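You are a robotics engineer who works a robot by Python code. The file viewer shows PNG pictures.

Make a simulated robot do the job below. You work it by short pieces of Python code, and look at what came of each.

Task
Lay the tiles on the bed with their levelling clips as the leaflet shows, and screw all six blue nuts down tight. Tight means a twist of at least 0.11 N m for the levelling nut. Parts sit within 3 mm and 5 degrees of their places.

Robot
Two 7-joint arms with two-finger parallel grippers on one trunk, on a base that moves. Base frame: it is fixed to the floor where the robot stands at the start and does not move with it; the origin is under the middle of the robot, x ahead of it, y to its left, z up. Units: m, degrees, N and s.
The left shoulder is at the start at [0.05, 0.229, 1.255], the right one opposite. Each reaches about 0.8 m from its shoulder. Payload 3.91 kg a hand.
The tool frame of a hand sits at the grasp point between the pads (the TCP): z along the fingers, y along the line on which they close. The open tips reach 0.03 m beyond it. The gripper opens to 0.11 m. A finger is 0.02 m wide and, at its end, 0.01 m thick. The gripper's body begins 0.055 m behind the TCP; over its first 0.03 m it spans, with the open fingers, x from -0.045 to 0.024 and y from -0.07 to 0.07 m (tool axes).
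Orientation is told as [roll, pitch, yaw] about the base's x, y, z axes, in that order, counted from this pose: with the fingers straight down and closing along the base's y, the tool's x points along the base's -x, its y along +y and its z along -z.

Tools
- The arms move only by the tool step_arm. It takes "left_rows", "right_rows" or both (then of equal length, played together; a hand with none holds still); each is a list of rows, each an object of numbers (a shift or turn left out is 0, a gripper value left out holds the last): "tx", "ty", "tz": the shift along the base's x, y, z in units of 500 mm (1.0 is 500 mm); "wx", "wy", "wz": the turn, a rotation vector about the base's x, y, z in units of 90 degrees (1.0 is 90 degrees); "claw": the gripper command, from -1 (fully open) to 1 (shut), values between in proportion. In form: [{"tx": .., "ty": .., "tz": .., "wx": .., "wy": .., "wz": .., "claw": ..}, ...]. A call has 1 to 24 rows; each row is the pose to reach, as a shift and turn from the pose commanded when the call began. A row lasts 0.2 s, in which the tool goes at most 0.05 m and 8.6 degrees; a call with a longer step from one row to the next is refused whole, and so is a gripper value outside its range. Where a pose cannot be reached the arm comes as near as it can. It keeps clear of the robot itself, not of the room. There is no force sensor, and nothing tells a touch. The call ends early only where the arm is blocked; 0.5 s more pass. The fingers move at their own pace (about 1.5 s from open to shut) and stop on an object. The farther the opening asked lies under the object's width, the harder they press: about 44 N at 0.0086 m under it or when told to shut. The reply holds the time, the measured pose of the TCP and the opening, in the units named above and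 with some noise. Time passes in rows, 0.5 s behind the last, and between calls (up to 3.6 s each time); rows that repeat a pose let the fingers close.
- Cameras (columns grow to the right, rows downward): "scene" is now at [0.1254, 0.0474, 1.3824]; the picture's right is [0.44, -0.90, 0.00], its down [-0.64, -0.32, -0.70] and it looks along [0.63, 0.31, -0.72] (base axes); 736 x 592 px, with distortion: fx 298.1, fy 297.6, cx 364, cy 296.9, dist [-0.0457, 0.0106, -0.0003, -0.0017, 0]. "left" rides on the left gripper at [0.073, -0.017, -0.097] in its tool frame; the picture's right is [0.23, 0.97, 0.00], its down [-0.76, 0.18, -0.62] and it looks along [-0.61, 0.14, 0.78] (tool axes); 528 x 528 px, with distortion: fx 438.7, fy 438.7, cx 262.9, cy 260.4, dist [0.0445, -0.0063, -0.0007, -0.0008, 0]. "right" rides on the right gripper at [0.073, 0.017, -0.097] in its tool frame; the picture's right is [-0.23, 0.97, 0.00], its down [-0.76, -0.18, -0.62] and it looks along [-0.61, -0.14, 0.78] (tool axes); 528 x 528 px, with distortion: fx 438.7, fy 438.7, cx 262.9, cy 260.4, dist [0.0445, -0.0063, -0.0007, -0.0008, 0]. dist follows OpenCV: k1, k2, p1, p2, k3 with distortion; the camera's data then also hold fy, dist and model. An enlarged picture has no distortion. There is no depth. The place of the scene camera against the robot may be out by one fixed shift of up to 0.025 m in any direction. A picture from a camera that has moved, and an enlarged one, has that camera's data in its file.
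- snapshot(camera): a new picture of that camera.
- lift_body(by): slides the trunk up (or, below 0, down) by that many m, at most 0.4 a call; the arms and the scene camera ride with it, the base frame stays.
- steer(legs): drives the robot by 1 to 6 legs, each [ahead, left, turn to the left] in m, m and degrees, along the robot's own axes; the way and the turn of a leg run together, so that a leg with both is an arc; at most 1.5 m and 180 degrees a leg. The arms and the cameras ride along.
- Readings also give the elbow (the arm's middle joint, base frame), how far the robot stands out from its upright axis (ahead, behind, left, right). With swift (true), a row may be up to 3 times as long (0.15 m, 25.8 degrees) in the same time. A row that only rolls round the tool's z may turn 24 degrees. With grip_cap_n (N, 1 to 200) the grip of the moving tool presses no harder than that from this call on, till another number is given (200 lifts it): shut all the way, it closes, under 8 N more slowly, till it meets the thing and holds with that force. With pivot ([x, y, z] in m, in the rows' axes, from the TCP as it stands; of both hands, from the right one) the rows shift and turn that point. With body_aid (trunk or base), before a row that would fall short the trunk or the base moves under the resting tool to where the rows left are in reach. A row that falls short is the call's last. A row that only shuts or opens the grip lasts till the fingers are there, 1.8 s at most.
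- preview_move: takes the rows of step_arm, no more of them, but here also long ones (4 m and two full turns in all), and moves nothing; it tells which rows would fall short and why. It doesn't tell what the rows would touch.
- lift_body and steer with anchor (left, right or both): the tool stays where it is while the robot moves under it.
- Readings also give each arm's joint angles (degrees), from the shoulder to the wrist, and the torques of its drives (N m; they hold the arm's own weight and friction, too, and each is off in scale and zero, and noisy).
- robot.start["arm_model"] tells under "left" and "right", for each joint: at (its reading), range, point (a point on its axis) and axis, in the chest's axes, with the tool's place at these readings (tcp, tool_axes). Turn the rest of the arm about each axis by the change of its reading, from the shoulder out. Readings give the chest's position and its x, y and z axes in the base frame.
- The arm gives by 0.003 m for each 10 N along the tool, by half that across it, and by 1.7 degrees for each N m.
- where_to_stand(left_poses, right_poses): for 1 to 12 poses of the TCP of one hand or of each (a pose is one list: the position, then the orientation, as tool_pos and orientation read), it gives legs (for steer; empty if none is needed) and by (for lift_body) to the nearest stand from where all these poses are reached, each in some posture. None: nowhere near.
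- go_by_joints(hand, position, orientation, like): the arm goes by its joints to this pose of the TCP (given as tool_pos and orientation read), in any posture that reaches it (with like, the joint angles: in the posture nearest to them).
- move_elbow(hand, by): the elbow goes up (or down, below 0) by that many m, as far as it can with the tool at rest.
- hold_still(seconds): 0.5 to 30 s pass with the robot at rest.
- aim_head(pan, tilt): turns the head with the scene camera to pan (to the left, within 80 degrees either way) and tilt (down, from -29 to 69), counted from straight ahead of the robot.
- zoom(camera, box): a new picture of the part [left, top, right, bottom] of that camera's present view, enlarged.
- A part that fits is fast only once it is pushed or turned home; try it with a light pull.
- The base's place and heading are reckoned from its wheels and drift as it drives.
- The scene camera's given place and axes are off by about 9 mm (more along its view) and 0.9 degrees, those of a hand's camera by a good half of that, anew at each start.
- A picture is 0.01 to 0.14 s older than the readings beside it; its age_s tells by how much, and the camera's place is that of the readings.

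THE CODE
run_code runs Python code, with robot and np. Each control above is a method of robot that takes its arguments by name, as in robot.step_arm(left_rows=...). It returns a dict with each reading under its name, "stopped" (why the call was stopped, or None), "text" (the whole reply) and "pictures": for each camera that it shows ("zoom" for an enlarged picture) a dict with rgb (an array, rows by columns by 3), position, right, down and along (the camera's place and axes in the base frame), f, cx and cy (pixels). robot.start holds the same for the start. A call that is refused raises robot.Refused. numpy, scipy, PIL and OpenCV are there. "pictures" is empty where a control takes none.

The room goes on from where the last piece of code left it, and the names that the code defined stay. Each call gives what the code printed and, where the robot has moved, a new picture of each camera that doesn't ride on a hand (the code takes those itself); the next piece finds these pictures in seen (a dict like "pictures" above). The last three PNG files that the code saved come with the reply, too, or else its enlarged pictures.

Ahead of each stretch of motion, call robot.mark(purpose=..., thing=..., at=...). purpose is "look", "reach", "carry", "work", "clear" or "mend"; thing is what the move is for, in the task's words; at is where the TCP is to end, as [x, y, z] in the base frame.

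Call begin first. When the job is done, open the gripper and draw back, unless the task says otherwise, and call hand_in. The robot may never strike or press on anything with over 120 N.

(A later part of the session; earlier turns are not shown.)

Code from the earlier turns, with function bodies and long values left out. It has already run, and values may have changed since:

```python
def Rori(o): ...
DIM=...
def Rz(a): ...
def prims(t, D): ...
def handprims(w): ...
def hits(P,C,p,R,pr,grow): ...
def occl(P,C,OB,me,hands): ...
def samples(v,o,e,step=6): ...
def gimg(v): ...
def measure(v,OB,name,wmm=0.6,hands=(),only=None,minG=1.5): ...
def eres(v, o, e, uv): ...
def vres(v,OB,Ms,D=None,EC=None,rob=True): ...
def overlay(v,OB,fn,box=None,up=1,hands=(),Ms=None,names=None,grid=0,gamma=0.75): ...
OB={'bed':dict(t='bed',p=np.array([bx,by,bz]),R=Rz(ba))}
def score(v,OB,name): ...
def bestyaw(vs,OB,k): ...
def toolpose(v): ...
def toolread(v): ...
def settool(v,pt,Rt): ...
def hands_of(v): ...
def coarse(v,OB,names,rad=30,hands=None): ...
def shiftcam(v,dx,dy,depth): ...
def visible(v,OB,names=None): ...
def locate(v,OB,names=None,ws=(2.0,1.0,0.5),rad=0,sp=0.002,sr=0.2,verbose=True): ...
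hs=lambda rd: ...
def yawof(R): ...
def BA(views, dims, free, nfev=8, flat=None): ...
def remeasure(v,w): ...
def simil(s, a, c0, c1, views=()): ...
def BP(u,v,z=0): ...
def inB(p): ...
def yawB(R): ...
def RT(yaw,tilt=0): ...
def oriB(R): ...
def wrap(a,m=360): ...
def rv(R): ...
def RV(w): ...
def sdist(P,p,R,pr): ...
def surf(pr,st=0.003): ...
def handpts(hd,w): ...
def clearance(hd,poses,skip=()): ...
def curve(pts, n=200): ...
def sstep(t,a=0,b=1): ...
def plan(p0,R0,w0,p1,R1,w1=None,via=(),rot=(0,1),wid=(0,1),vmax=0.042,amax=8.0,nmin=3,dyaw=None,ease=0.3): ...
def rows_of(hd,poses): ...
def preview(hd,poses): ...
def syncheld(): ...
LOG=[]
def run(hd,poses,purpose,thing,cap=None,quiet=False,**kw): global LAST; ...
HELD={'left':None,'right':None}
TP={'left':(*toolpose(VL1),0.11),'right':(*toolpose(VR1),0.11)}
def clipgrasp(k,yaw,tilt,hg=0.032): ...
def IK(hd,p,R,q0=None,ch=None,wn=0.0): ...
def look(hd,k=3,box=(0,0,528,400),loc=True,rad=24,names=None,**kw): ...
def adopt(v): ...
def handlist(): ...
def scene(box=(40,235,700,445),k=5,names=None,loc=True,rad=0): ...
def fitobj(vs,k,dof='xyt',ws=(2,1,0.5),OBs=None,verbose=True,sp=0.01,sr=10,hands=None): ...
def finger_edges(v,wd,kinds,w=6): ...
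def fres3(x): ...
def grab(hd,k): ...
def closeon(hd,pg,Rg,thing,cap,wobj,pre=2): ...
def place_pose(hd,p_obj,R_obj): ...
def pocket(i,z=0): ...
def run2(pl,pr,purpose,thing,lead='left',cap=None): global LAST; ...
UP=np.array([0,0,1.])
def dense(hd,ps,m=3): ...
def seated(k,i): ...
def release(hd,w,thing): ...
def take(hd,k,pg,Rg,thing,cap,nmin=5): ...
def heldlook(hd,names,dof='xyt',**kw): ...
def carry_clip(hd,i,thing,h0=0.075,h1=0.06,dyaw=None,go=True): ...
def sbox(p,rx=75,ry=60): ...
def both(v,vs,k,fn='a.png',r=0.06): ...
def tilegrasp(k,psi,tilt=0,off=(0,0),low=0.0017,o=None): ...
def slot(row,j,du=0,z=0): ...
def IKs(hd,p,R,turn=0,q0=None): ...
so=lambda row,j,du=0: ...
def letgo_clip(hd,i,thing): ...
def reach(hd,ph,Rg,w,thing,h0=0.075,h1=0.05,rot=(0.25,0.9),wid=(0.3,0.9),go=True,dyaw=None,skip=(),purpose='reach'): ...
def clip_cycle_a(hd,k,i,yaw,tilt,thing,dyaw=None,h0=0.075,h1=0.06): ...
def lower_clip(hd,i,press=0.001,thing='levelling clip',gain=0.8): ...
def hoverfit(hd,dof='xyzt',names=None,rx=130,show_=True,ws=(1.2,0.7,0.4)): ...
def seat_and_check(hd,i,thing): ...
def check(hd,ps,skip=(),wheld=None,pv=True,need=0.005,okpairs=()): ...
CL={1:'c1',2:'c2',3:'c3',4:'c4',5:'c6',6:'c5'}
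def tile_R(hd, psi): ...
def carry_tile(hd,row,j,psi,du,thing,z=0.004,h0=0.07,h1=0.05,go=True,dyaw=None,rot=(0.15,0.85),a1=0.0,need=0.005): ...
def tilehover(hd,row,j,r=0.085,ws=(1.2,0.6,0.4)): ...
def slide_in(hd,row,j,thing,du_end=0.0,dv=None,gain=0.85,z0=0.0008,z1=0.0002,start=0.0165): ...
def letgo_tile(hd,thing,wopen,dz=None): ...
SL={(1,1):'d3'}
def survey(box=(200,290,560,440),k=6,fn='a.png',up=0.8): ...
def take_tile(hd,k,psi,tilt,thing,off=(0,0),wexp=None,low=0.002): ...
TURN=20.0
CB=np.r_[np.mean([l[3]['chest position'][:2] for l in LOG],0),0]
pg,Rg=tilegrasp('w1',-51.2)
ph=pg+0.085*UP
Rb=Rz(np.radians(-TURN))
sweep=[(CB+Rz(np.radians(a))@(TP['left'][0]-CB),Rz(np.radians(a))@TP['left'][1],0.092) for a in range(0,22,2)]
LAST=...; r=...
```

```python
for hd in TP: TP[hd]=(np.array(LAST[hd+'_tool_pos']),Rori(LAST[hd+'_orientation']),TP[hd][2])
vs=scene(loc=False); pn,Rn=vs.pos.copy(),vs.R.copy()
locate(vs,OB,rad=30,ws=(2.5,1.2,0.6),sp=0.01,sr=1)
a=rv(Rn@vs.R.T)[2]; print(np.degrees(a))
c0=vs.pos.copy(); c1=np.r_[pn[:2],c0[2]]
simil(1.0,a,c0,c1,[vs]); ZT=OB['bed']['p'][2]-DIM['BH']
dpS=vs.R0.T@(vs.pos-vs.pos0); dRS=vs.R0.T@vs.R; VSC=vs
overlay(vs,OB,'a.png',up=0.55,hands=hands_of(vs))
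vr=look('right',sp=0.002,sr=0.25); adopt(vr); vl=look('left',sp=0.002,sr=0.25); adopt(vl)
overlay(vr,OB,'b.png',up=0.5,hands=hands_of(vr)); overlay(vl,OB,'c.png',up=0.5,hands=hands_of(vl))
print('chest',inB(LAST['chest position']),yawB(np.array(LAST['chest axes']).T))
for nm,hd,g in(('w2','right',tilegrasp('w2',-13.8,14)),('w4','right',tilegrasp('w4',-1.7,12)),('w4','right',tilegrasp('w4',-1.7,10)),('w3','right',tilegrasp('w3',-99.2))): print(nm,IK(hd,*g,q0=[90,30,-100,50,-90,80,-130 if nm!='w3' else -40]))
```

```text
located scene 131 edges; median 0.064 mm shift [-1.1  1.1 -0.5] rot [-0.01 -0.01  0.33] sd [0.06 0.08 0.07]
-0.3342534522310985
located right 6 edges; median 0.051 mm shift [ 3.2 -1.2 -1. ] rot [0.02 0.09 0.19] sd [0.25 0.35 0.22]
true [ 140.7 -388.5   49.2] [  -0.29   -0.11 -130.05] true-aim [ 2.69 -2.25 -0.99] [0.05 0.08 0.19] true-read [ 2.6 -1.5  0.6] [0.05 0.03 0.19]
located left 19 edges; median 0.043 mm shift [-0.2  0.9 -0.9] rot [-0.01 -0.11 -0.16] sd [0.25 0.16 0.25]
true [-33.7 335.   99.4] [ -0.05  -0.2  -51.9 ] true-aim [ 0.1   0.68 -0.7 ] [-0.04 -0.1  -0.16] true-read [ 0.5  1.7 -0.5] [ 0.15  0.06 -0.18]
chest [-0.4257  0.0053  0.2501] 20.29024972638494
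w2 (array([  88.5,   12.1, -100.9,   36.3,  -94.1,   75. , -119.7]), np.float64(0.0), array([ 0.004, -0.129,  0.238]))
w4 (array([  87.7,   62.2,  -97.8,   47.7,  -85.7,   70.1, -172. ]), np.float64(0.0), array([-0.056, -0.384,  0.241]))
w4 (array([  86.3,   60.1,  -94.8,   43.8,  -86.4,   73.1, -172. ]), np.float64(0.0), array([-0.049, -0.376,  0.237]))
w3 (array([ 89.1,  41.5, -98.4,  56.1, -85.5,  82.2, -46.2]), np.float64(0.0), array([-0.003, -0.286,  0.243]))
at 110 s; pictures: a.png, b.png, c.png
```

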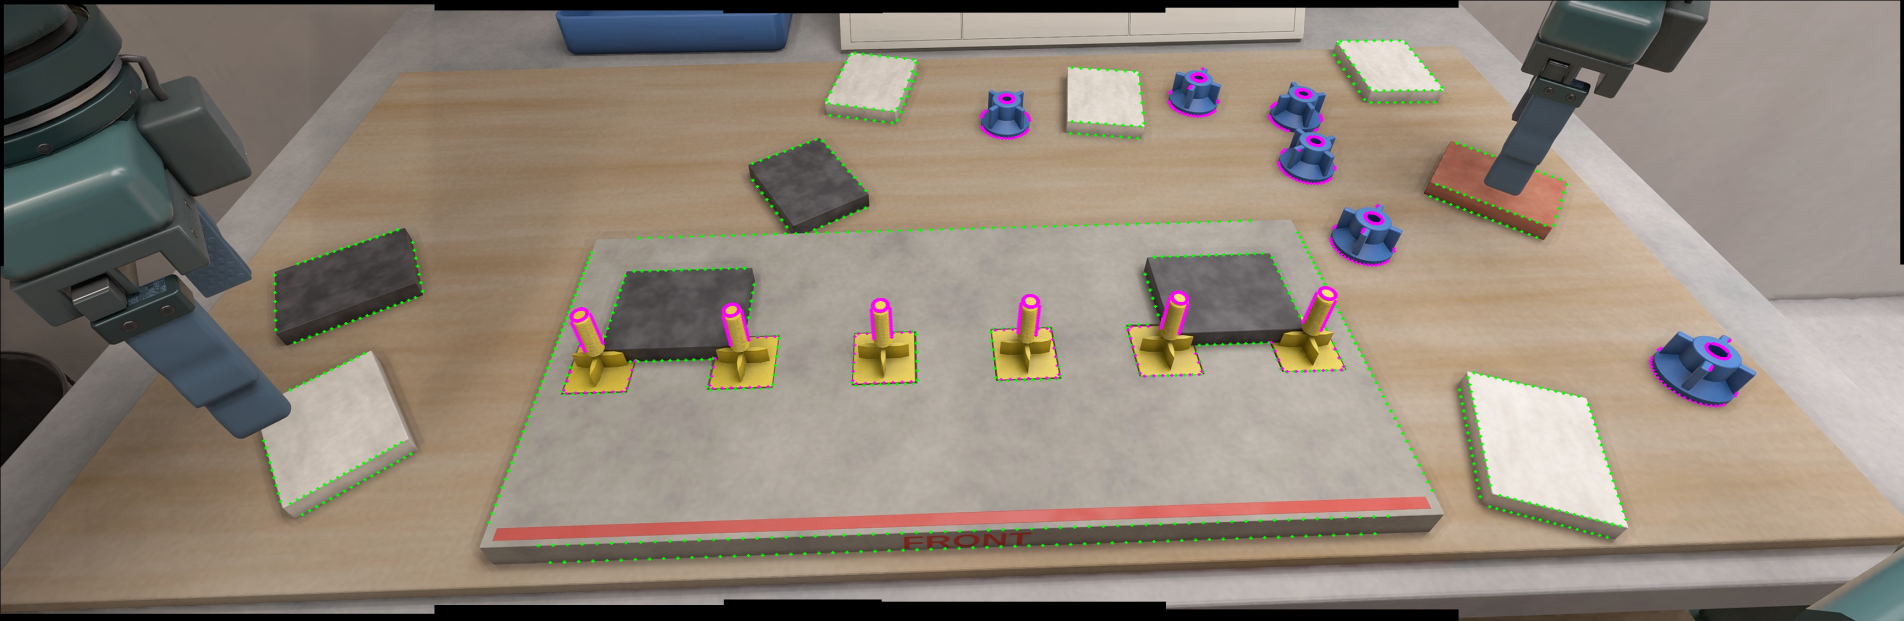

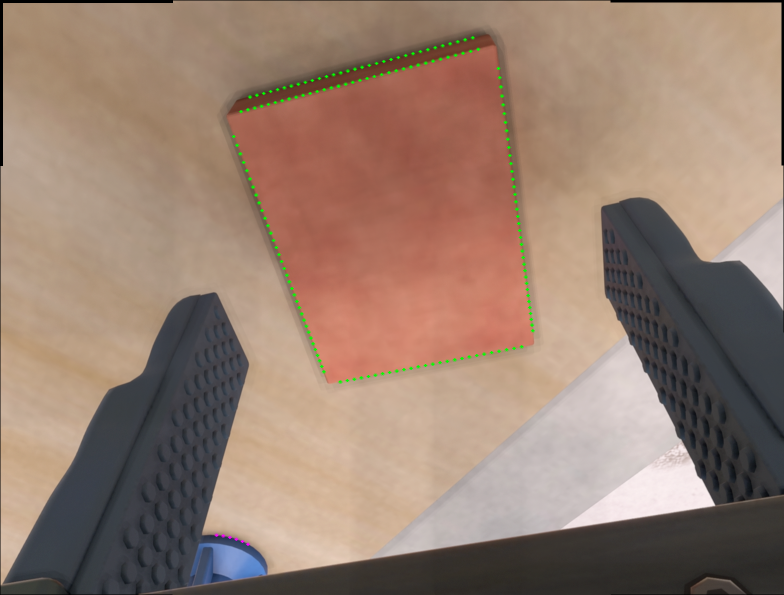

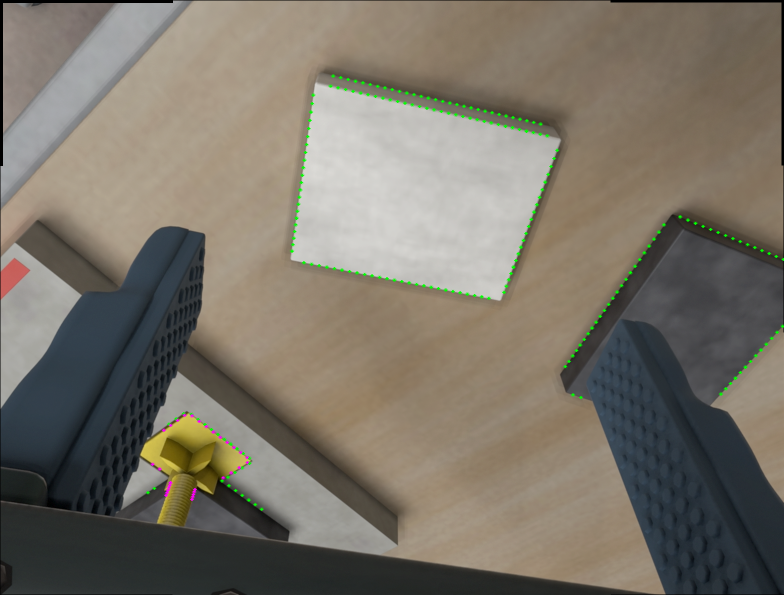

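```python
def carry_tile(hd,row,j,psi,du,thing,z=0.0035,h0=0.07,h1=0.03,go=True,dyaw=None,rot=(0.15,0.8),a1=0.035,need=0.004,via=None):
    p1,R1=place_pose(hd,slot(row,j,du,z),tile_R(hd,psi)); p0=TP[hd][0]; out=OB['bed']['R']@[row*a1,0,0]
    ps=plan(*TP[hd],p1,R1,via=[p0+h0*UP,p0+h0*UP]+(via or [])+[p1+h1*UP+1.5*out,p1+0.25*h1*UP+out,p1+0.5*out+0.002*UP],rot=rot,dyaw=dyaw); print(np.round(oriB(R1),1))
    check(hd,ps,wheld=LAST[hd+'_width'],need=need)
    if go: run(hd,ps,'carry',thing)
    return ps
take_tile('right','r',-130.1,0,'red tile')
ps=carry_tile('right',1,3,-90,0.021,'red tile to the middle of the back row',h0=0.10,h1=0.06,go=False)
print([np.round(inB(p[0])*1000).tolist() for p in ps])
```

```text
grasp clear hand-board 2.0@0 hand-r 10.0@0 hand-n5 54.6@0 hand-w4 65.4@0 hand-n4 82.2@0
t 113.2 right 6 rows; at [ 136.3 -384.9   15.2] read-aim [-1.7  2.5  0.9] [ 0.09 -0.21 -0.14] w 0.0572 q [115.0, 84.7, -125.6, 84.8, -86.8, 79.4, -30.3] tq [6.17, -4.09, 6.14, 0.35, 0.21, -0.14, 0.13] chest z 1.158 
r at [ 138.08 -387.11  -17.36] ori [  0.     0.   -40.15] moved [0.13 0.23 0.27] [ 0.    0.   -0.09] edges [5] pts 253 med 0.027 sd [0.04 0.05 0.07 0.06]
[ 0.2612 -0.05   31.7273]
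[  0.    0.  -89.9]
right 14 rows; clear: r-bed 3.8@41 r-board 5.3@0 hand-bed 5.5@41 r-c3 6.4@41 r-c4 6.6@41 | every row is in reach
[[138.0, -387.0, 29.0], [137.0, -381.0, 62.0], [134.0, -350.0, 85.0], [130.0, -312.0, 93.0], [126.0, -272.0, 95.0], [121.0, -233.0, 94.0], [116.0, -194.0, 91.0], [111.0, -155.0, 87.0], [105.0, -117.0, 81.0], [98.0, -79.0, 73.0], [89.0, -42.0, 63.0], [76.0, -11.0, 49.0], [60.0, -0.0, 38.0], [52.0, -0.0, 35.0]]
at 113 s; pictures: scene, 870_zoom.png, 871_zoom.png, 872_zoom.png
```

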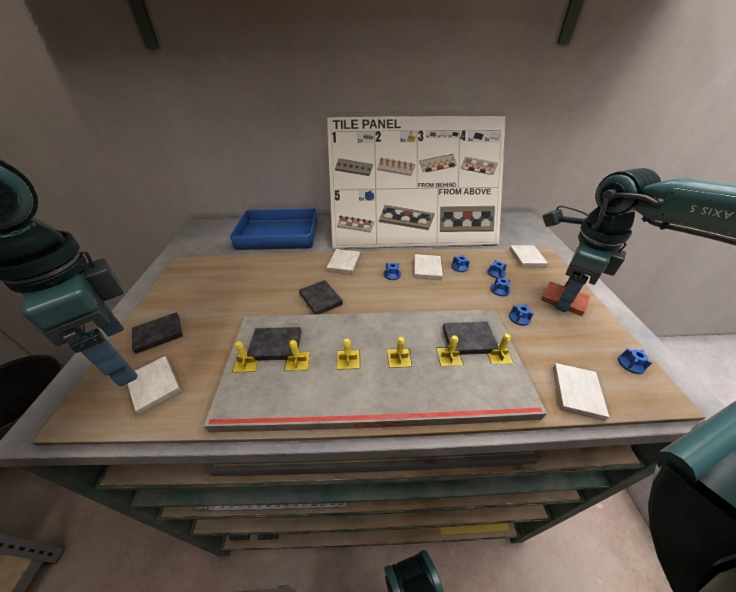

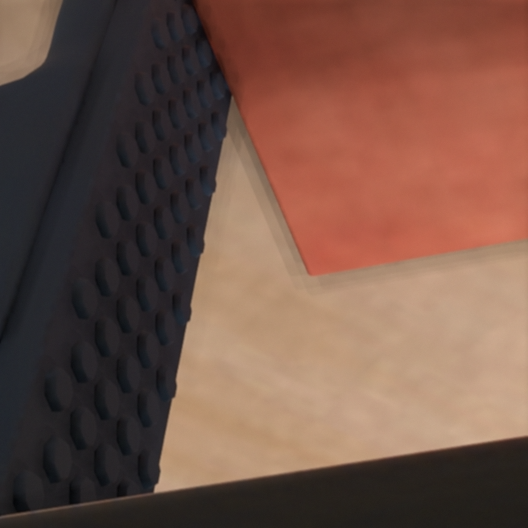

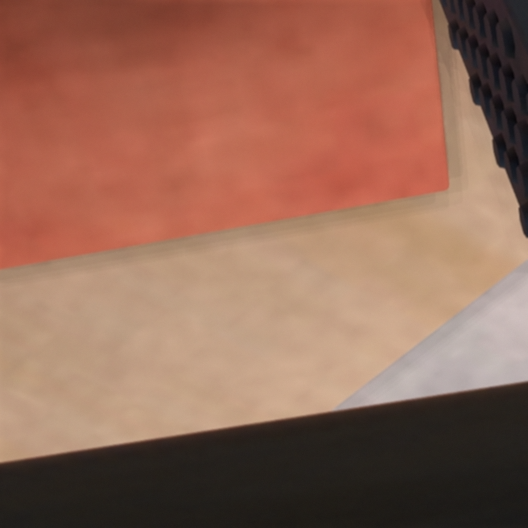

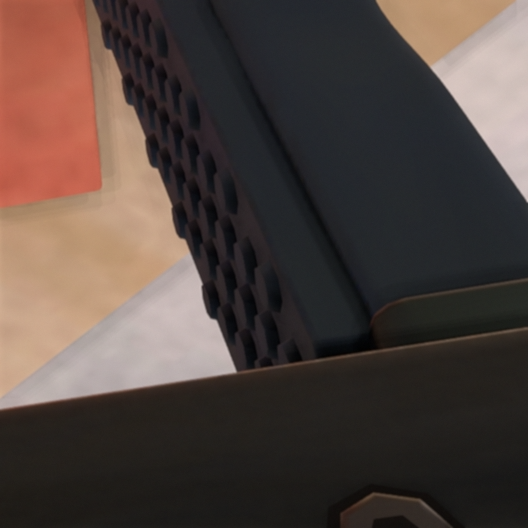

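```python
ps=carry_tile('right',1,3,-90,0.025,'red tile to the middle of the back row',z=0.004,h0=0.10,h1=0.06)
v,vs=tilehover('right',1,3)
```

```text
[  0.    0.  -89.9]
right 14 rows; clear: r-bed 4.3@41 r-board 5.3@0 hand-bed 6.0@41 hand-board 7.0@0 r-c3 10.1@41 | every row is in reach
t 116.4 right 14 rows; at [54.   2.9 36.2] read-aim [-1.6  3.1  0.5] [-0.1   0.2  -0.29] w 0.0572 q [104.4, 40.1, -113.1, 105.1, -82.5, 74.1, -7.8] tq [13.07, 0.55, 6.21, -0.26, 0.32, 0.03, 0.15] chest z 1.1589 
located right 14 edges; median 0.038 mm shift [-2.   1.2 -0. ] rot [ 0.15 -0.09 -0.21] sd [0.13 0.1  0.12]
true [54.1  1.7 35.5] [  0.13   0.12 -90.16] true-aim [-1.54  1.96 -0.21] [ 0.12 -0.13 -0.21] true-read [ 0.6  0.9 -0.1] [ 0.11 -0.07  0.1 ]
located scene 81 edges; median 0.067 mm shift [ 0.  -0.1 -0. ] rot [ 0.01 -0.01  0.01] sd [0.1  0.14 0.1 ]
r at [54.05  2.06  3.66] ori [-0.23  0.01 -0.23] moved [-0.06  0.03 -0.12] [-0.35  0.15 -0.02] edges [5, 5] pts 323 med 0.038 sd [0.03 0.04 0.06 0.08 0.14 0.06]
held at [ 0.29 -0.11 31.85]
off slot [23.48  2.06  3.66] clips [array([0.56, 0.44]), array([ 0.23, -0.01])]
at 116 s; pictures: scene, a.png
```

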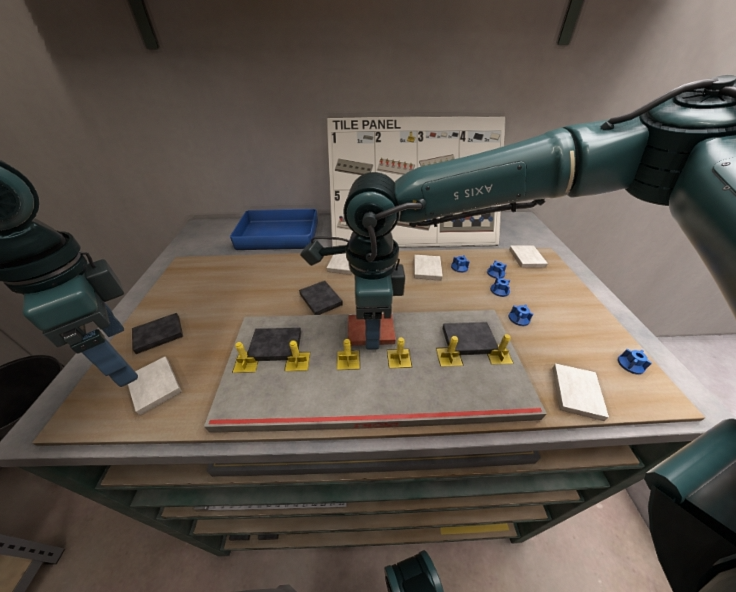

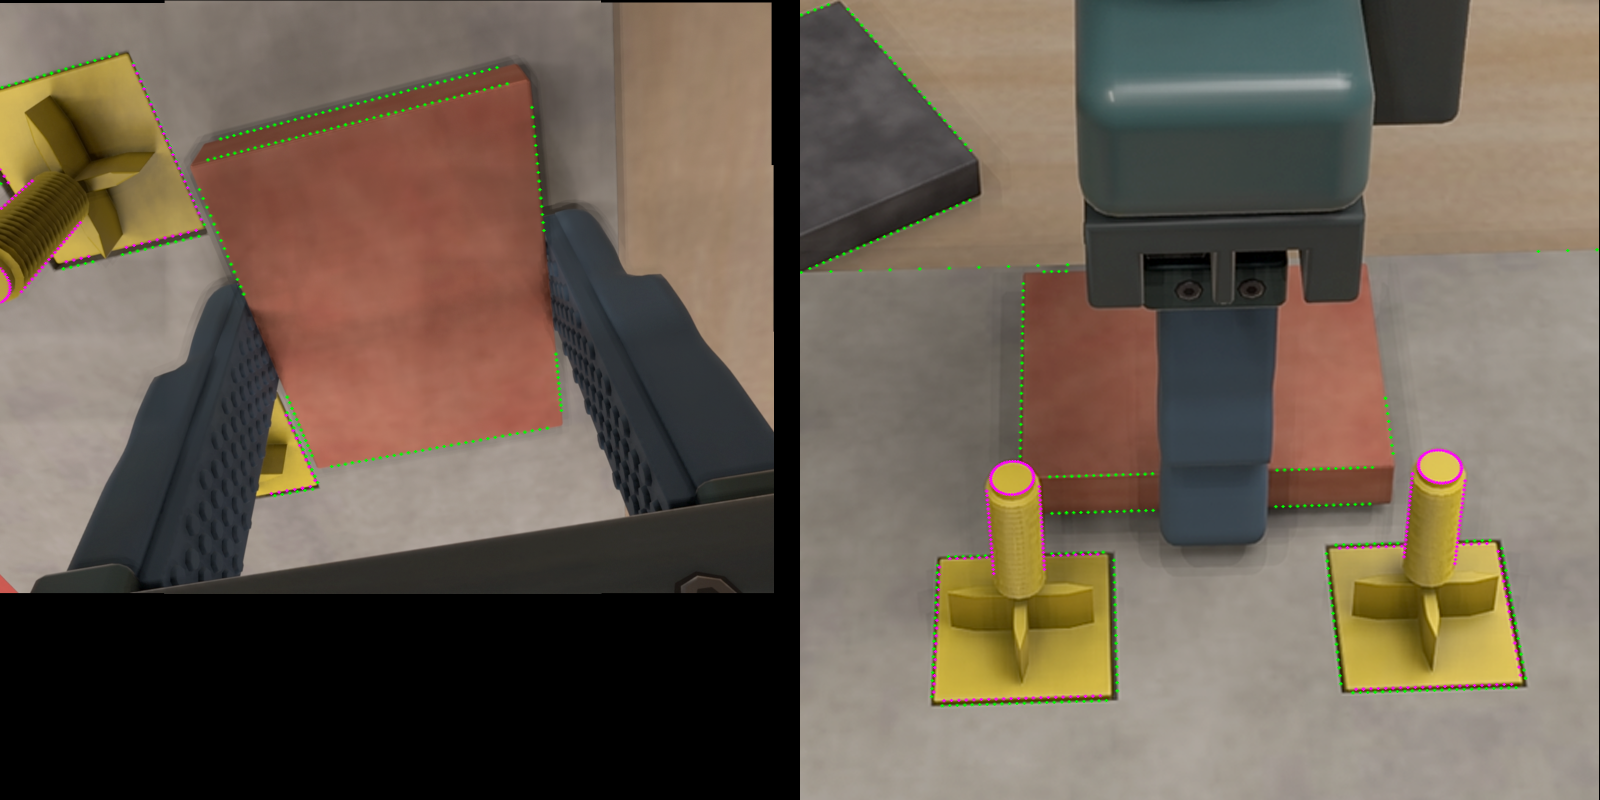

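```python
slide_in('right',1,3,'red tile: slide in between the clips',du_end=-0.0002,z1=0.0,gain=0.8,start=0.017)
v,vs=tilehover('right',1,3,ws=(0.8,0.4))
```

```text
r-c3 -0.4@7 r-c4 -0.1@7 r-bed 0.3@7 hand-bed 2.0@7 hand-c4 12.5@7 | every row is in reach
t 118.2 right 8 rows; at [31.3  1.1 33.2] read-aim [0.9 1.1 1.4] [-0.2   0.14  0.14] w 0.0572 q [104.6, 41.0, -113.3, 110.0, -84.1, 73.5, -4.0] tq [11.45, -0.25, 5.81, 0.09, 0.35, 0.03, 0.17] chest z 1.1589 
located right 14 edges; median 0.060 mm shift [0.9 0.5 0.5] rot [-0.07 -0.11  0.23] sd [0.11 0.07 0.11]
true [31.8 -0.  32.5] [  0.22   0.2  -89.74] true-aim [ 1.38 -0.03  0.62] [-0.1  -0.08  0.23] true-read [ 1.6 -0.   0.4] [ 0.06 -0.23  0.1 ]
located scene 79 edges; median 0.064 mm shift [-0.1 -0.2 -0.1] rot [ 0.01 -0.01  0.02] sd [0.12 0.16 0.11]
r at [31.8   0.39  0.64] ori [-0.13 -0.07  0.18] moved [ 0.   -0.01  0.01] [ 0.02  0.01 -0.01] edges [5, 4] pts 303 med 0.033 sd [0.03 0.04 0.06 0.09 0.14 0.06]
held at [ 0.28 -0.1  31.84]
off slot [1.23 0.39 0.64] clips [array([0.56, 0.44]), array([ 0.23, -0.01])]
at 118 s; pictures: scene, a.png
```

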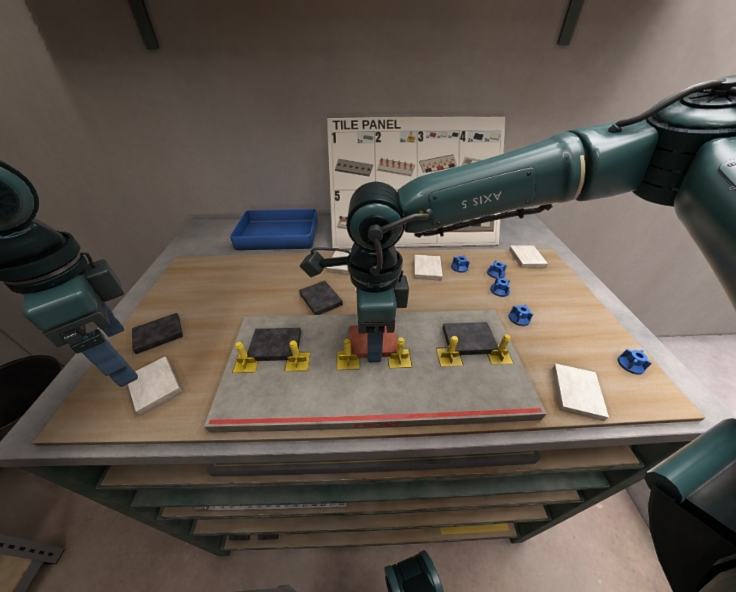

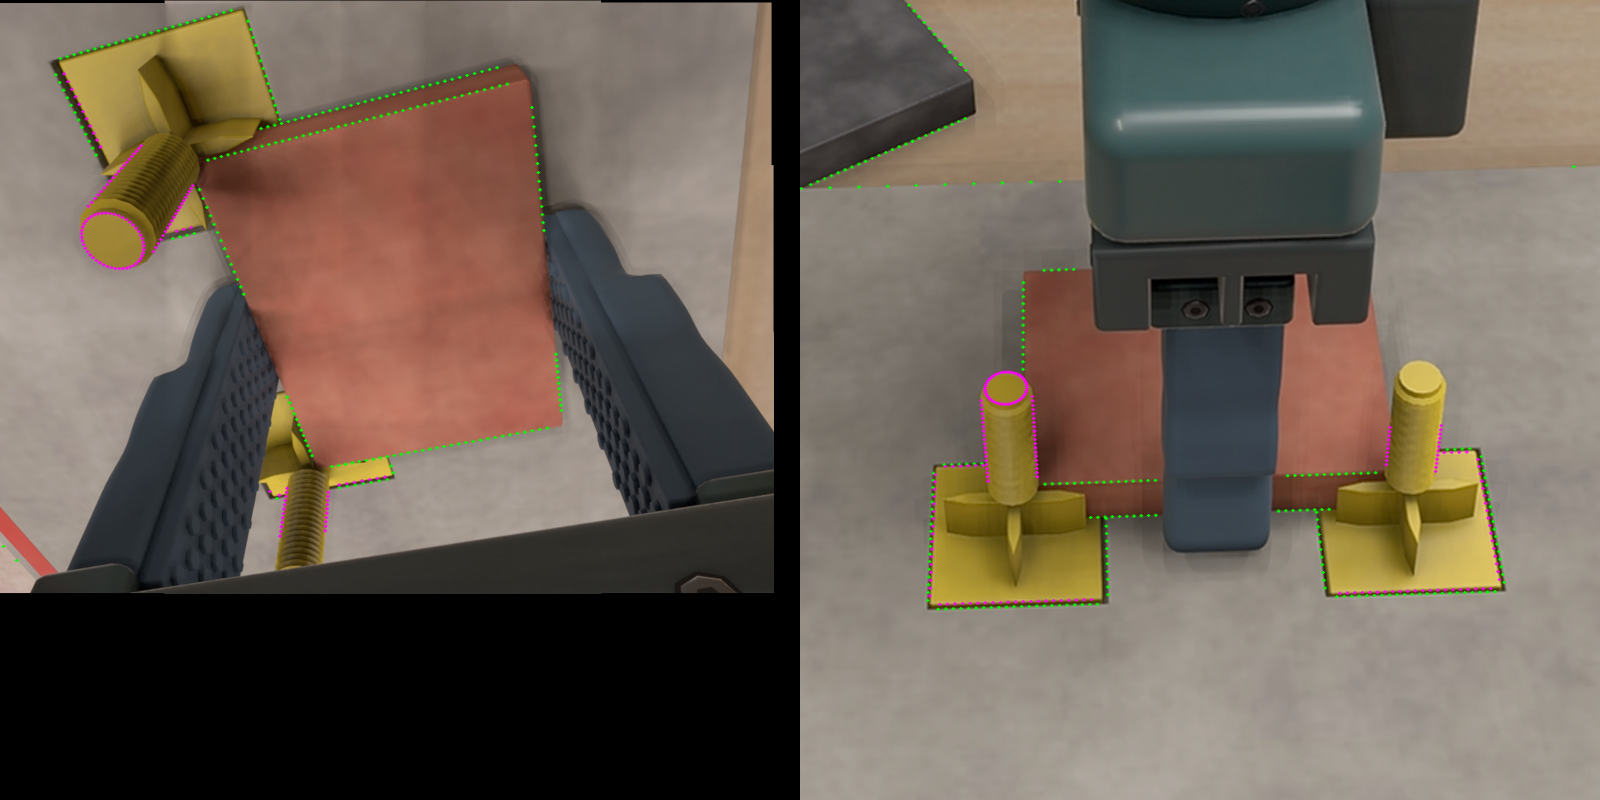

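```python
def letgo_tile(hd,row,j,thing,wopen):
    k=HELD[hd][0]; o=OB[k]; p,R,w=TP[hd]; e=inB(o['p'])-inB(slot(row,j)); B=OB['bed']['R']
    d=np.array([-e[0] if row*e[0]>0.0004 else 0,0,-min(max(e[2],0),0.001)]); ps=[]
    if np.linalg.norm(d)>0.0005: p=p+B@d; ps=[(p,R,w)]
    else: d=d*0
    HELD[hd]=None; run(hd,ps+[(p,R,wopen)],'clear',thing,quiet=True)
    OB[k]=dict(t=o['t'],p=np.r_[(o['p']+B@d)[:2],OB['bed']['p'][2]],R=Rz(yawof(o['R'])),ontable=False); SL[row,j]=k
letgo_tile('right',1,3,'red tile',0.07)
pg,Rg=tilegrasp('w2',-13.8,15,low=0.002)
reach('right',pg-0.04*Rg[:,2],Rg,0.076,'white tile for the back row',h0=0.08,rot=(0.25,0.95))
vr=look('right',sp=0.002,sr=0.25); adopt(vr); overlay(vr,OB,'b.png',up=0.5,hands=hands_of(vr))
vs=survey()
```

```text
right 14 rows; clear: hand-r 5.9@1 hand-bed 6.9@0 hand-c4 14.0@0 hand-c3 14.5@0 hand-board 24.3@0 | every row is in reach
t 122.4 right 14 rows; at [263.8  54.7  53.8] read-aim [-2.4 -1.  -0.7] [-0.02 -0.1  -0.14] w 0.0752 q [95.5, 15.2, -108.1, 46.1, -88.4, 75.3, -114.0] tq [17.44, 1.12, 4.2, -0.62, 0.03, -0.08, 0.18] chest z 1.1594 
located right 6 edges; median 0.031 mm shift [-0.3 -1.  -1.2] rot [-0.08  0.09 -0.  ] sd [0.17 0.3  0.27]
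true [265.4  54.8  53.3] [ -0.08 -14.91 -13.78] true-aim [-0.79 -0.94 -1.3 ] [-0.05  0.11 -0.  ] true-read [ 0.7 -0.2 -0.4] [-0.09  0.33  0.21]
located scene 38 edges; median 0.048 mm shift [-0.2 -0.2 -0. ] rot [ 0.01 -0.02  0.01] sd [0.17 0.2  0.15]
d3 (1, 1) off [0.9  0.15] -0.11 | d2 (1, 5) off [ 0.32 -0.98] 0.26 | r (1, 3) off [0.66 0.39] 0.23 | 
c1 [0.14 0.01] c2 [ 0.34 -0.26] c3 [0.38 0.43] c4 [ 0.16 -0.01] c6 [-0.55 -0.05] c5 [-0.54 -0.41]
at 122 s; pictures: scene, b.png, a.png
```

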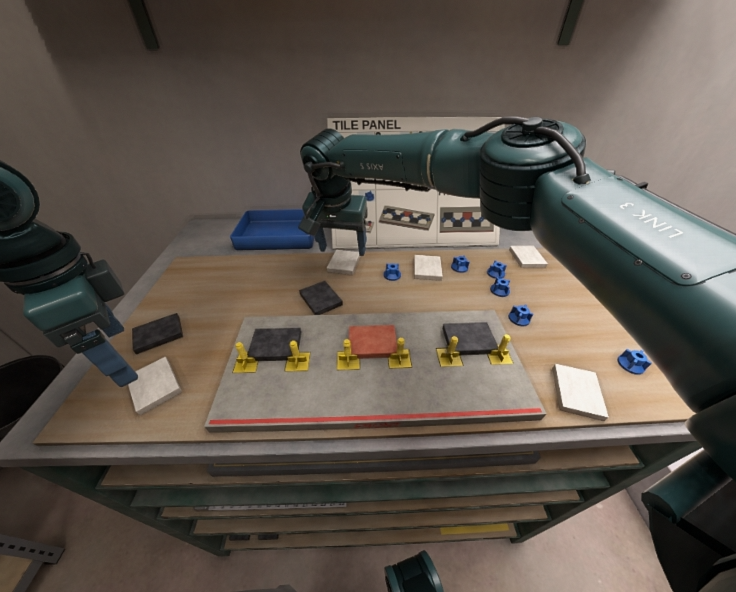

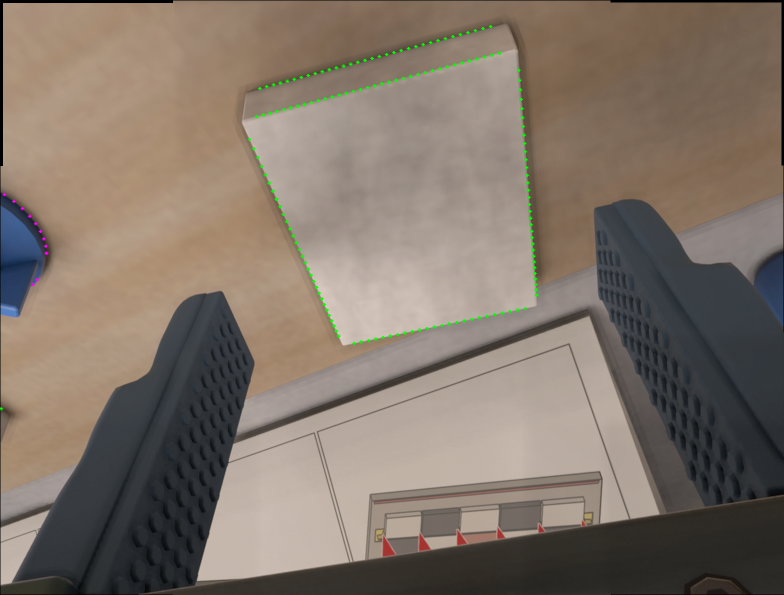

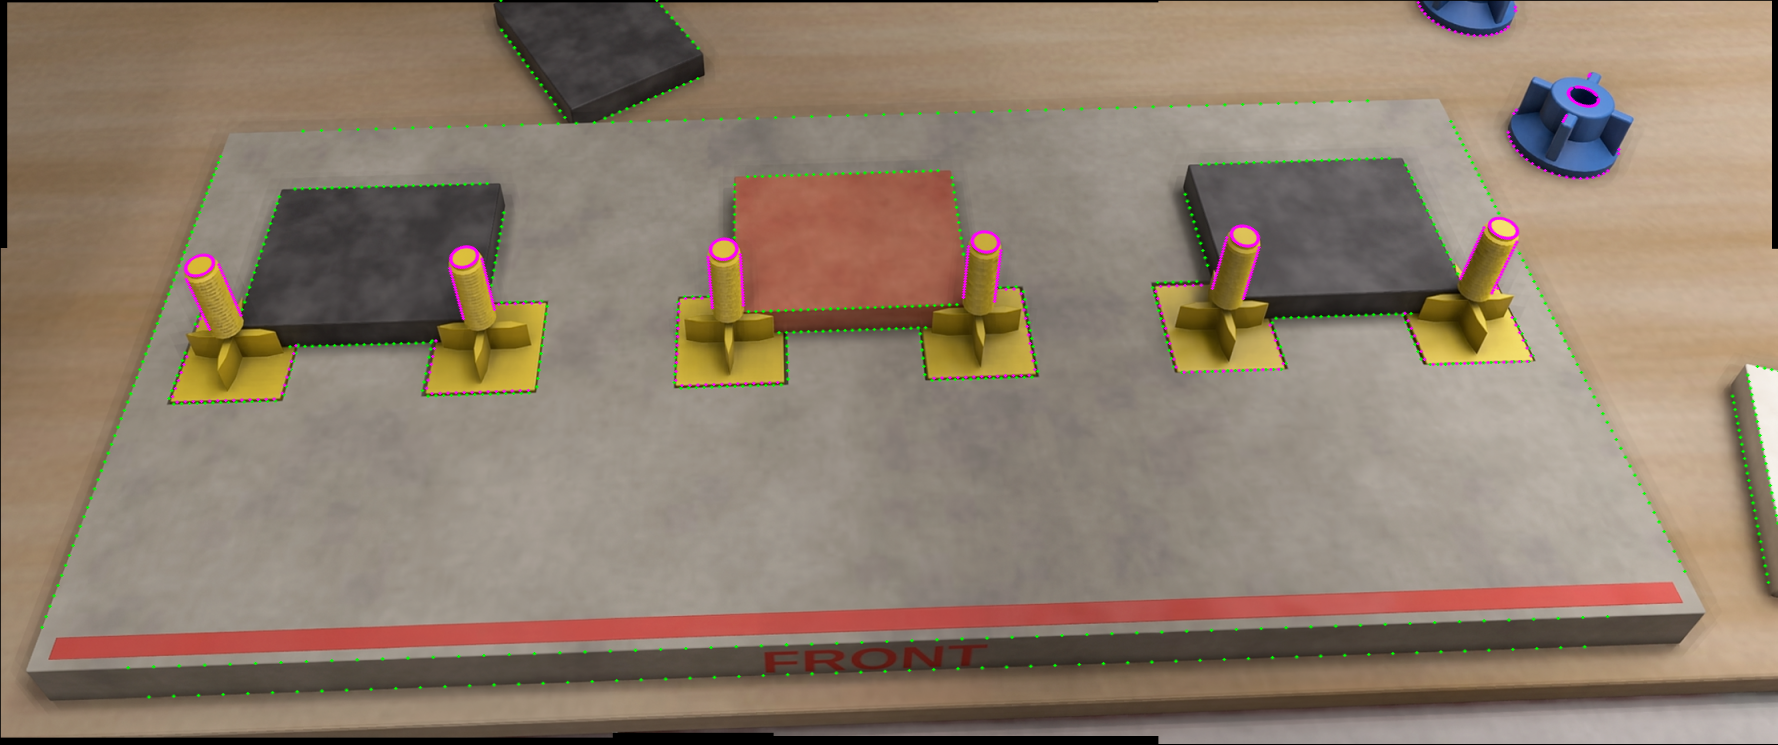

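```python
take_tile('right','w2',-13.8,15,'white tile for the back row')
ps=carry_tile('right',1,2,-90,0.066,'white tile to the back row, second place',z=0.004,h0=0.06,h1=0.03,a1=0.02)
v,vs=tilehover('right',1,2)
```

```text
grasp clear hand-board 2.0@0 hand-w2 9.0@0 hand-back 33.2@0 hand-n1 44.1@0 hand-d4 64.9@0
t 124.9 right 6 rows; at [275.7  54.5  16.3] read-aim [-0.5  1.3  0.4] [-0.02 -0.1  -0.14] w 0.0574 q [90.9, 12.3, -108.2, 38.6, -88.8, 72.2, -117.6] tq [17.18, 0.75, 3.65, -0.81, 0.09, -0.12, 0.14] chest z 1.1594 
w2 at [281.3   51.91 -17.84] ori [ 0.    0.   76.13] moved [-0.22 -0.04 -0.21] [ 0.   0.  -0.1] edges [5] pts 254 med 0.054 sd [0.07 0.03 0.07 0.06]
[ 3.7135 -0.0968 33.9747]
[  0.  -15.  -89.9]
right 14 rows; clear: w2-bed 4.3@41 w2-board 4.6@0 hand-bed 6.5@41 hand-board 6.8@0 w2-d3 7.9@41 | every row is in reach
t 128.0 right 14 rows; at [95.2 84.  39. ] read-aim [-1.5  0.6  1.2] [-0.    0.1  -0.14] w 0.0574 q [99.7, 14.6, -111.1, 73.5, -78.9, 89.8, -13.9] tq [15.74, 1.26, 5.62, -1.16, 0.14, 0.32, 0.13] chest z 1.1584 
located right 11 edges; median 0.043 mm shift [0.1 2.2 1.3] rot [-0.01  0.12  0.15] sd [0.22 0.1  0.16]
true [97.5 85.5 39. ] [ -0.12 -14.98 -89.75] true-aim [0.87 2.02 1.24] [0.02 0.11 0.15] true-read [ 1.1  1.3 -0.2] [0.11 0.08 0.29]
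located scene 69 edges; median 0.060 mm shift [ 0.1 -0.1  0.1] rot [-0.    0.02  0.  ] sd [0.12 0.21 0.14]
w2 at [97.41 80.08  5.18] ori [0.16 0.05 0.1 ] moved [ 0.03 -0.2  -0.05] [ 0.14 -0.07 -0.05] edges [5, 1] pts 257 med 0.037 sd [0.03 0.09 0.08 0.09 0.13 0.06]
held at [ 3.54 -0.07 34.08]
off slot [66.84  1.84  5.18] clips [array([ 0.34, -0.26]), array([0.38, 0.43])]
at 128 s; pictures: scene, a.png
```

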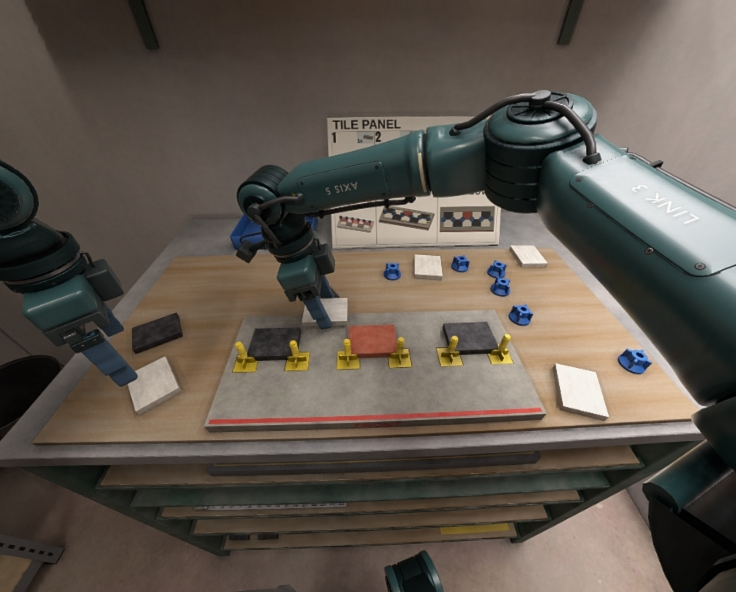

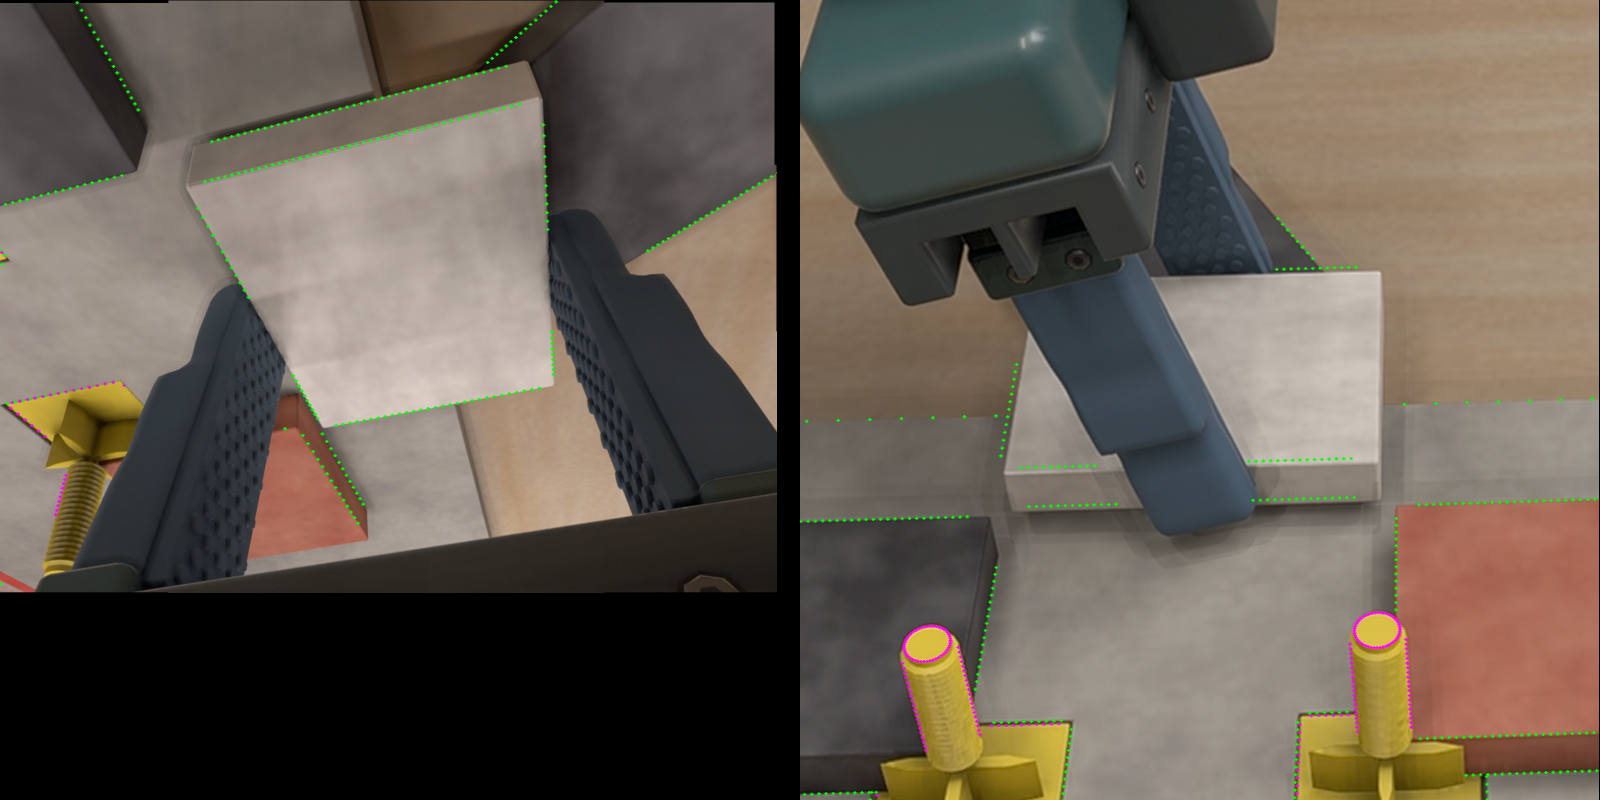

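```python
def run_between(hd,row,j,thing,du=0.0185,z=0.0015,gain=0.85):
    k=HELD[hd][0]; o=OB[k]; q=inB(o['p']); s=inB(slot(row,j)); vt=s[1]+(1-gain)*(q[1]-s[1])
    Ro=OB['bed']['R']@Rz(np.pi*round(yawB(o['R'])/180)); Ro=RV(gain*rv(Ro@o['R'].T))@o['R']; du0=row*(q[0]-s[0]); ps=[]
    for f,a in ((0.93,0.75),(0.78,1),(0.55,1),(0.3,1),(0.1,1),(0,1)):
        p,R=place_pose(hd,BP(s[0]+row*(du+(du0-du)*f),q[1]+a*(vt-q[1]),z+(q[2]-z)*f**1.5),RV(a*rv(Ro@o['R'].T))@o['R']); ps.append((p,R,TP[hd][2]))
    print(clearance(hd,[(p,R,LAST[hd+'_width']) for p,R,w in dense(hd,ps)]),'|',preview(hd,ps))
    return run(hd,ps,'carry',thing)
def slide_last(hd,row,j,thing,du_end=-0.0006,dv=None,gain=0.85,z1=0.0):
    k=HELD[hd][0]; o=OB[k]; q=inB(o['p']); s=inB(slot(row,j))
    if dv is None: dv=0.5*np.mean([(inB(OB[CL[i]]['p'])-inB(pocket(i)))[1] for i in(j,j+1)])
    vt=s[1]+dv; vt=vt+(1-gain)*(q[1]-vt); Ro=OB['bed']['R']@Rz(np.pi*round(yawB(o['R'])/180)); Ro=RV(gain*rv(Ro@o['R'].T))@o['R']; du0=row*(q[0]-s[0]); ps=[]
    for f in (0.88,0.72,0.53,0.33,0.16,0.05,0):
        p,R=place_pose(hd,BP(s[0]+row*(du_end+(du0-du_end)*f),vt,z1+(0.0008-z1)*min(1,2.5*f)),Ro); ps.append((p,R,TP[hd][2]))
    print(clearance(hd,[(p,R,LAST[hd+'_width']) for p,R,w in ps]),'|',preview(hd,ps))
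    return run(hd,ps,'carry',thing)
run_between('right',1,2,'white tile: in between its neighbours')
v,vs=tilehover('right',1,2)
```

```text
w2-bed 1.8@17 w2-d3 2.9@4 w2-r 2.9@7 w2-c3 3.3@17 w2-c2 3.3@17 | every row is in reach
t 129.5 right 6 rows; at [47.8 82.8 35.2] read-aim [-1.3 -1.2 -0.1] [ 0.01  0.02 -0.1 ] w 0.0574 q [102.2, 16.1, -112.3, 85.3, -77.3, 87.6, -4.7] tq [14.79, 1.4, 5.85, -0.88, 0.22, 0.3, 0.17] chest z 1.1546 
located right 16 edges; median 0.110 mm shift [-0.5 -0.7 -0.5] rot [ 0.09  0.09 -0.02] sd [0.07 0.05 0.08]
true [48.4 83.6 34.6] [ -0.14 -15.   -89.85] true-aim [-0.79 -0.41 -0.7 ] [ 0.11  0.06 -0.02] true-read [1.1 0.2 0.1] [-0.03  0.09  0.06]
located scene 68 edges; median 0.059 mm shift [-0. -0.  0.] rot [-0.01 -0.   -0.  ] sd [0.15 0.21 0.16]
w2 at [48.21 78.03  0.71] ori [0.07 0.25 0.02] moved [-0.03 -0.15 -0.08] [-0.07  0.19  0.03] edges [5, 4] pts 253 med 0.037 sd [0.03 0.05 0.05 0.07 0.11 0.06]
held at [ 3.42 -0.1  34.2 ]
off slot [17.64 -0.21  0.71] clips [array([ 0.34, -0.26]), array([0.38, 0.43])]
at 130 s; pictures: scene, a.png
```

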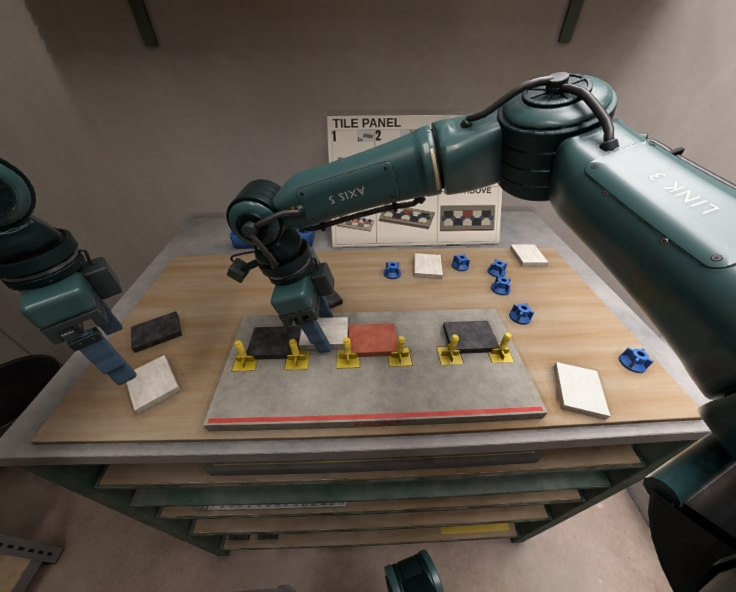

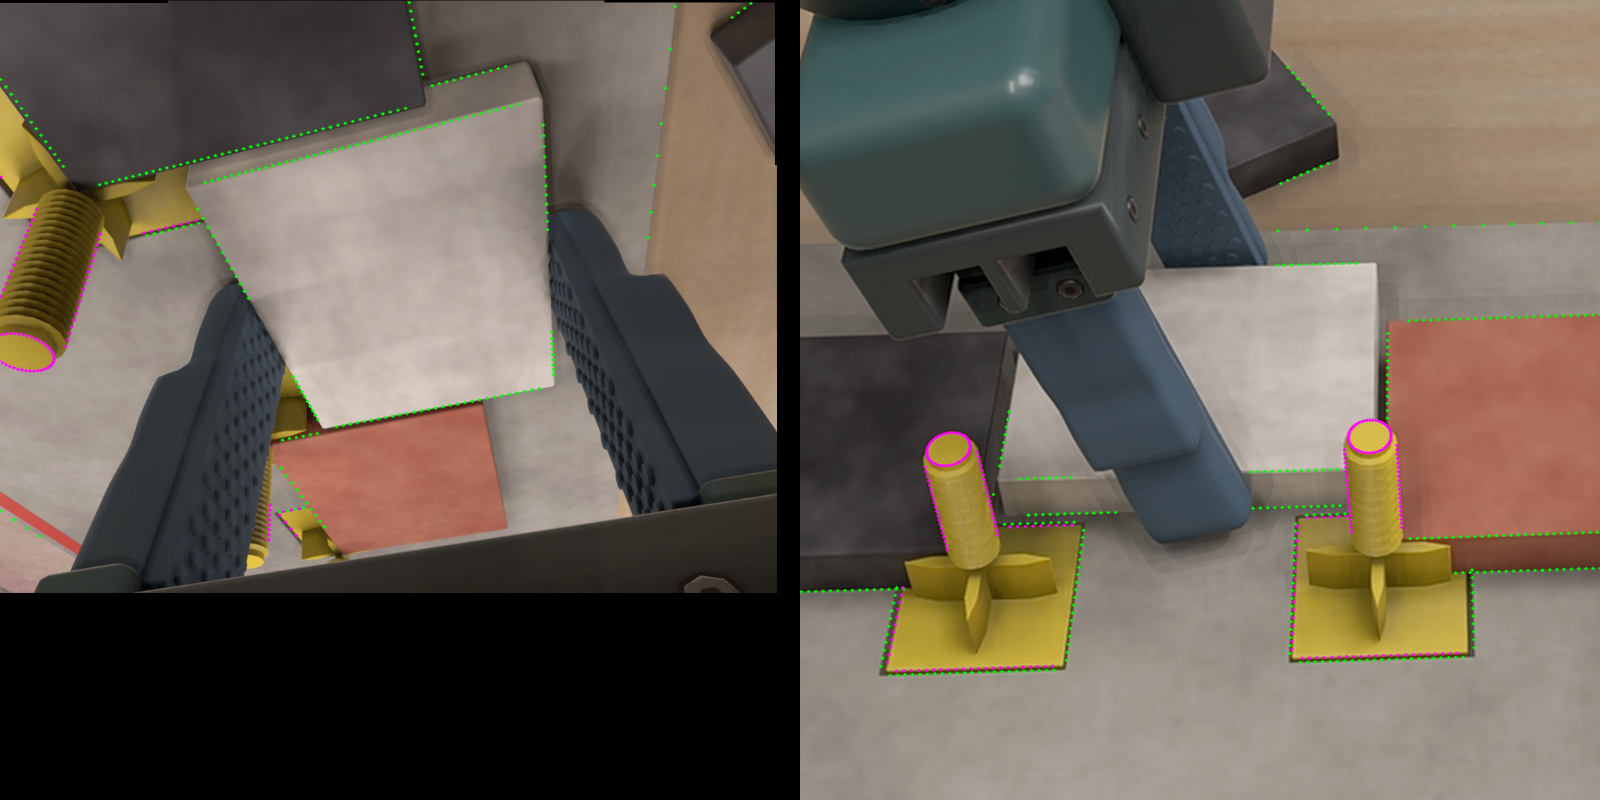

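```python
slide_last('right',1,2,'white tile: slide in between the clips',du_end=-0.0002)
v,vs=tilehover('right',1,2,ws=(0.8,0.4))
```

```text
w2-c3 -0.2@6 w2-c2 -0.2@6 w2-bed 0.3@6 hand-bed 2.6@6 w2-r 2.7@1 | every row is in reach
t 131.1 right 7 rows; at [29.4 84.5 35.7] read-aim [-1.   0.7  1.8] [-0.04  0.08 -0.53] w 0.0574 q [102.6, 16.3, -112.1, 89.0, -77.2, 87.3, -0.9] tq [13.46, 0.73, 5.7, -0.17, 0.36, 0.28, 0.25] chest z 1.1546 
located right 19 edges; median 0.086 mm shift [1.4 0.  0.4] rot [-0.07  0.23 -0.33] sd [0.06 0.05 0.08]
true [30.9 83.5 34.3] [ -0.16 -15.05 -90.19] true-aim [ 0.49 -0.31  0.4 ] [ 0.01  0.24 -0.33] true-read [ 3.2 -0.  -1.4] [0.13 0.23 0.28]
located scene 64 edges; median 0.075 mm shift [0.  0.1 0. ] rot [-0.   -0.   -0.01] sd [0.15 0.22 0.16]
w2 at [30.72 78.03  0.5 ] ori [ 0.07  0.13 -0.33] moved [0.03 0.08 0.09] [ 0.05 -0.15 -0.  ] edges [4, 3] pts 231 med 0.026 sd [0.03 0.07 0.07 0.08 0.11 0.06]
held at [ 3.47 -0.07 34.08]
off slot [ 0.15 -0.21  0.5 ] clips [array([ 0.34, -0.26]), array([0.38, 0.43])]
at 131 s; pictures: scene, a.png
```

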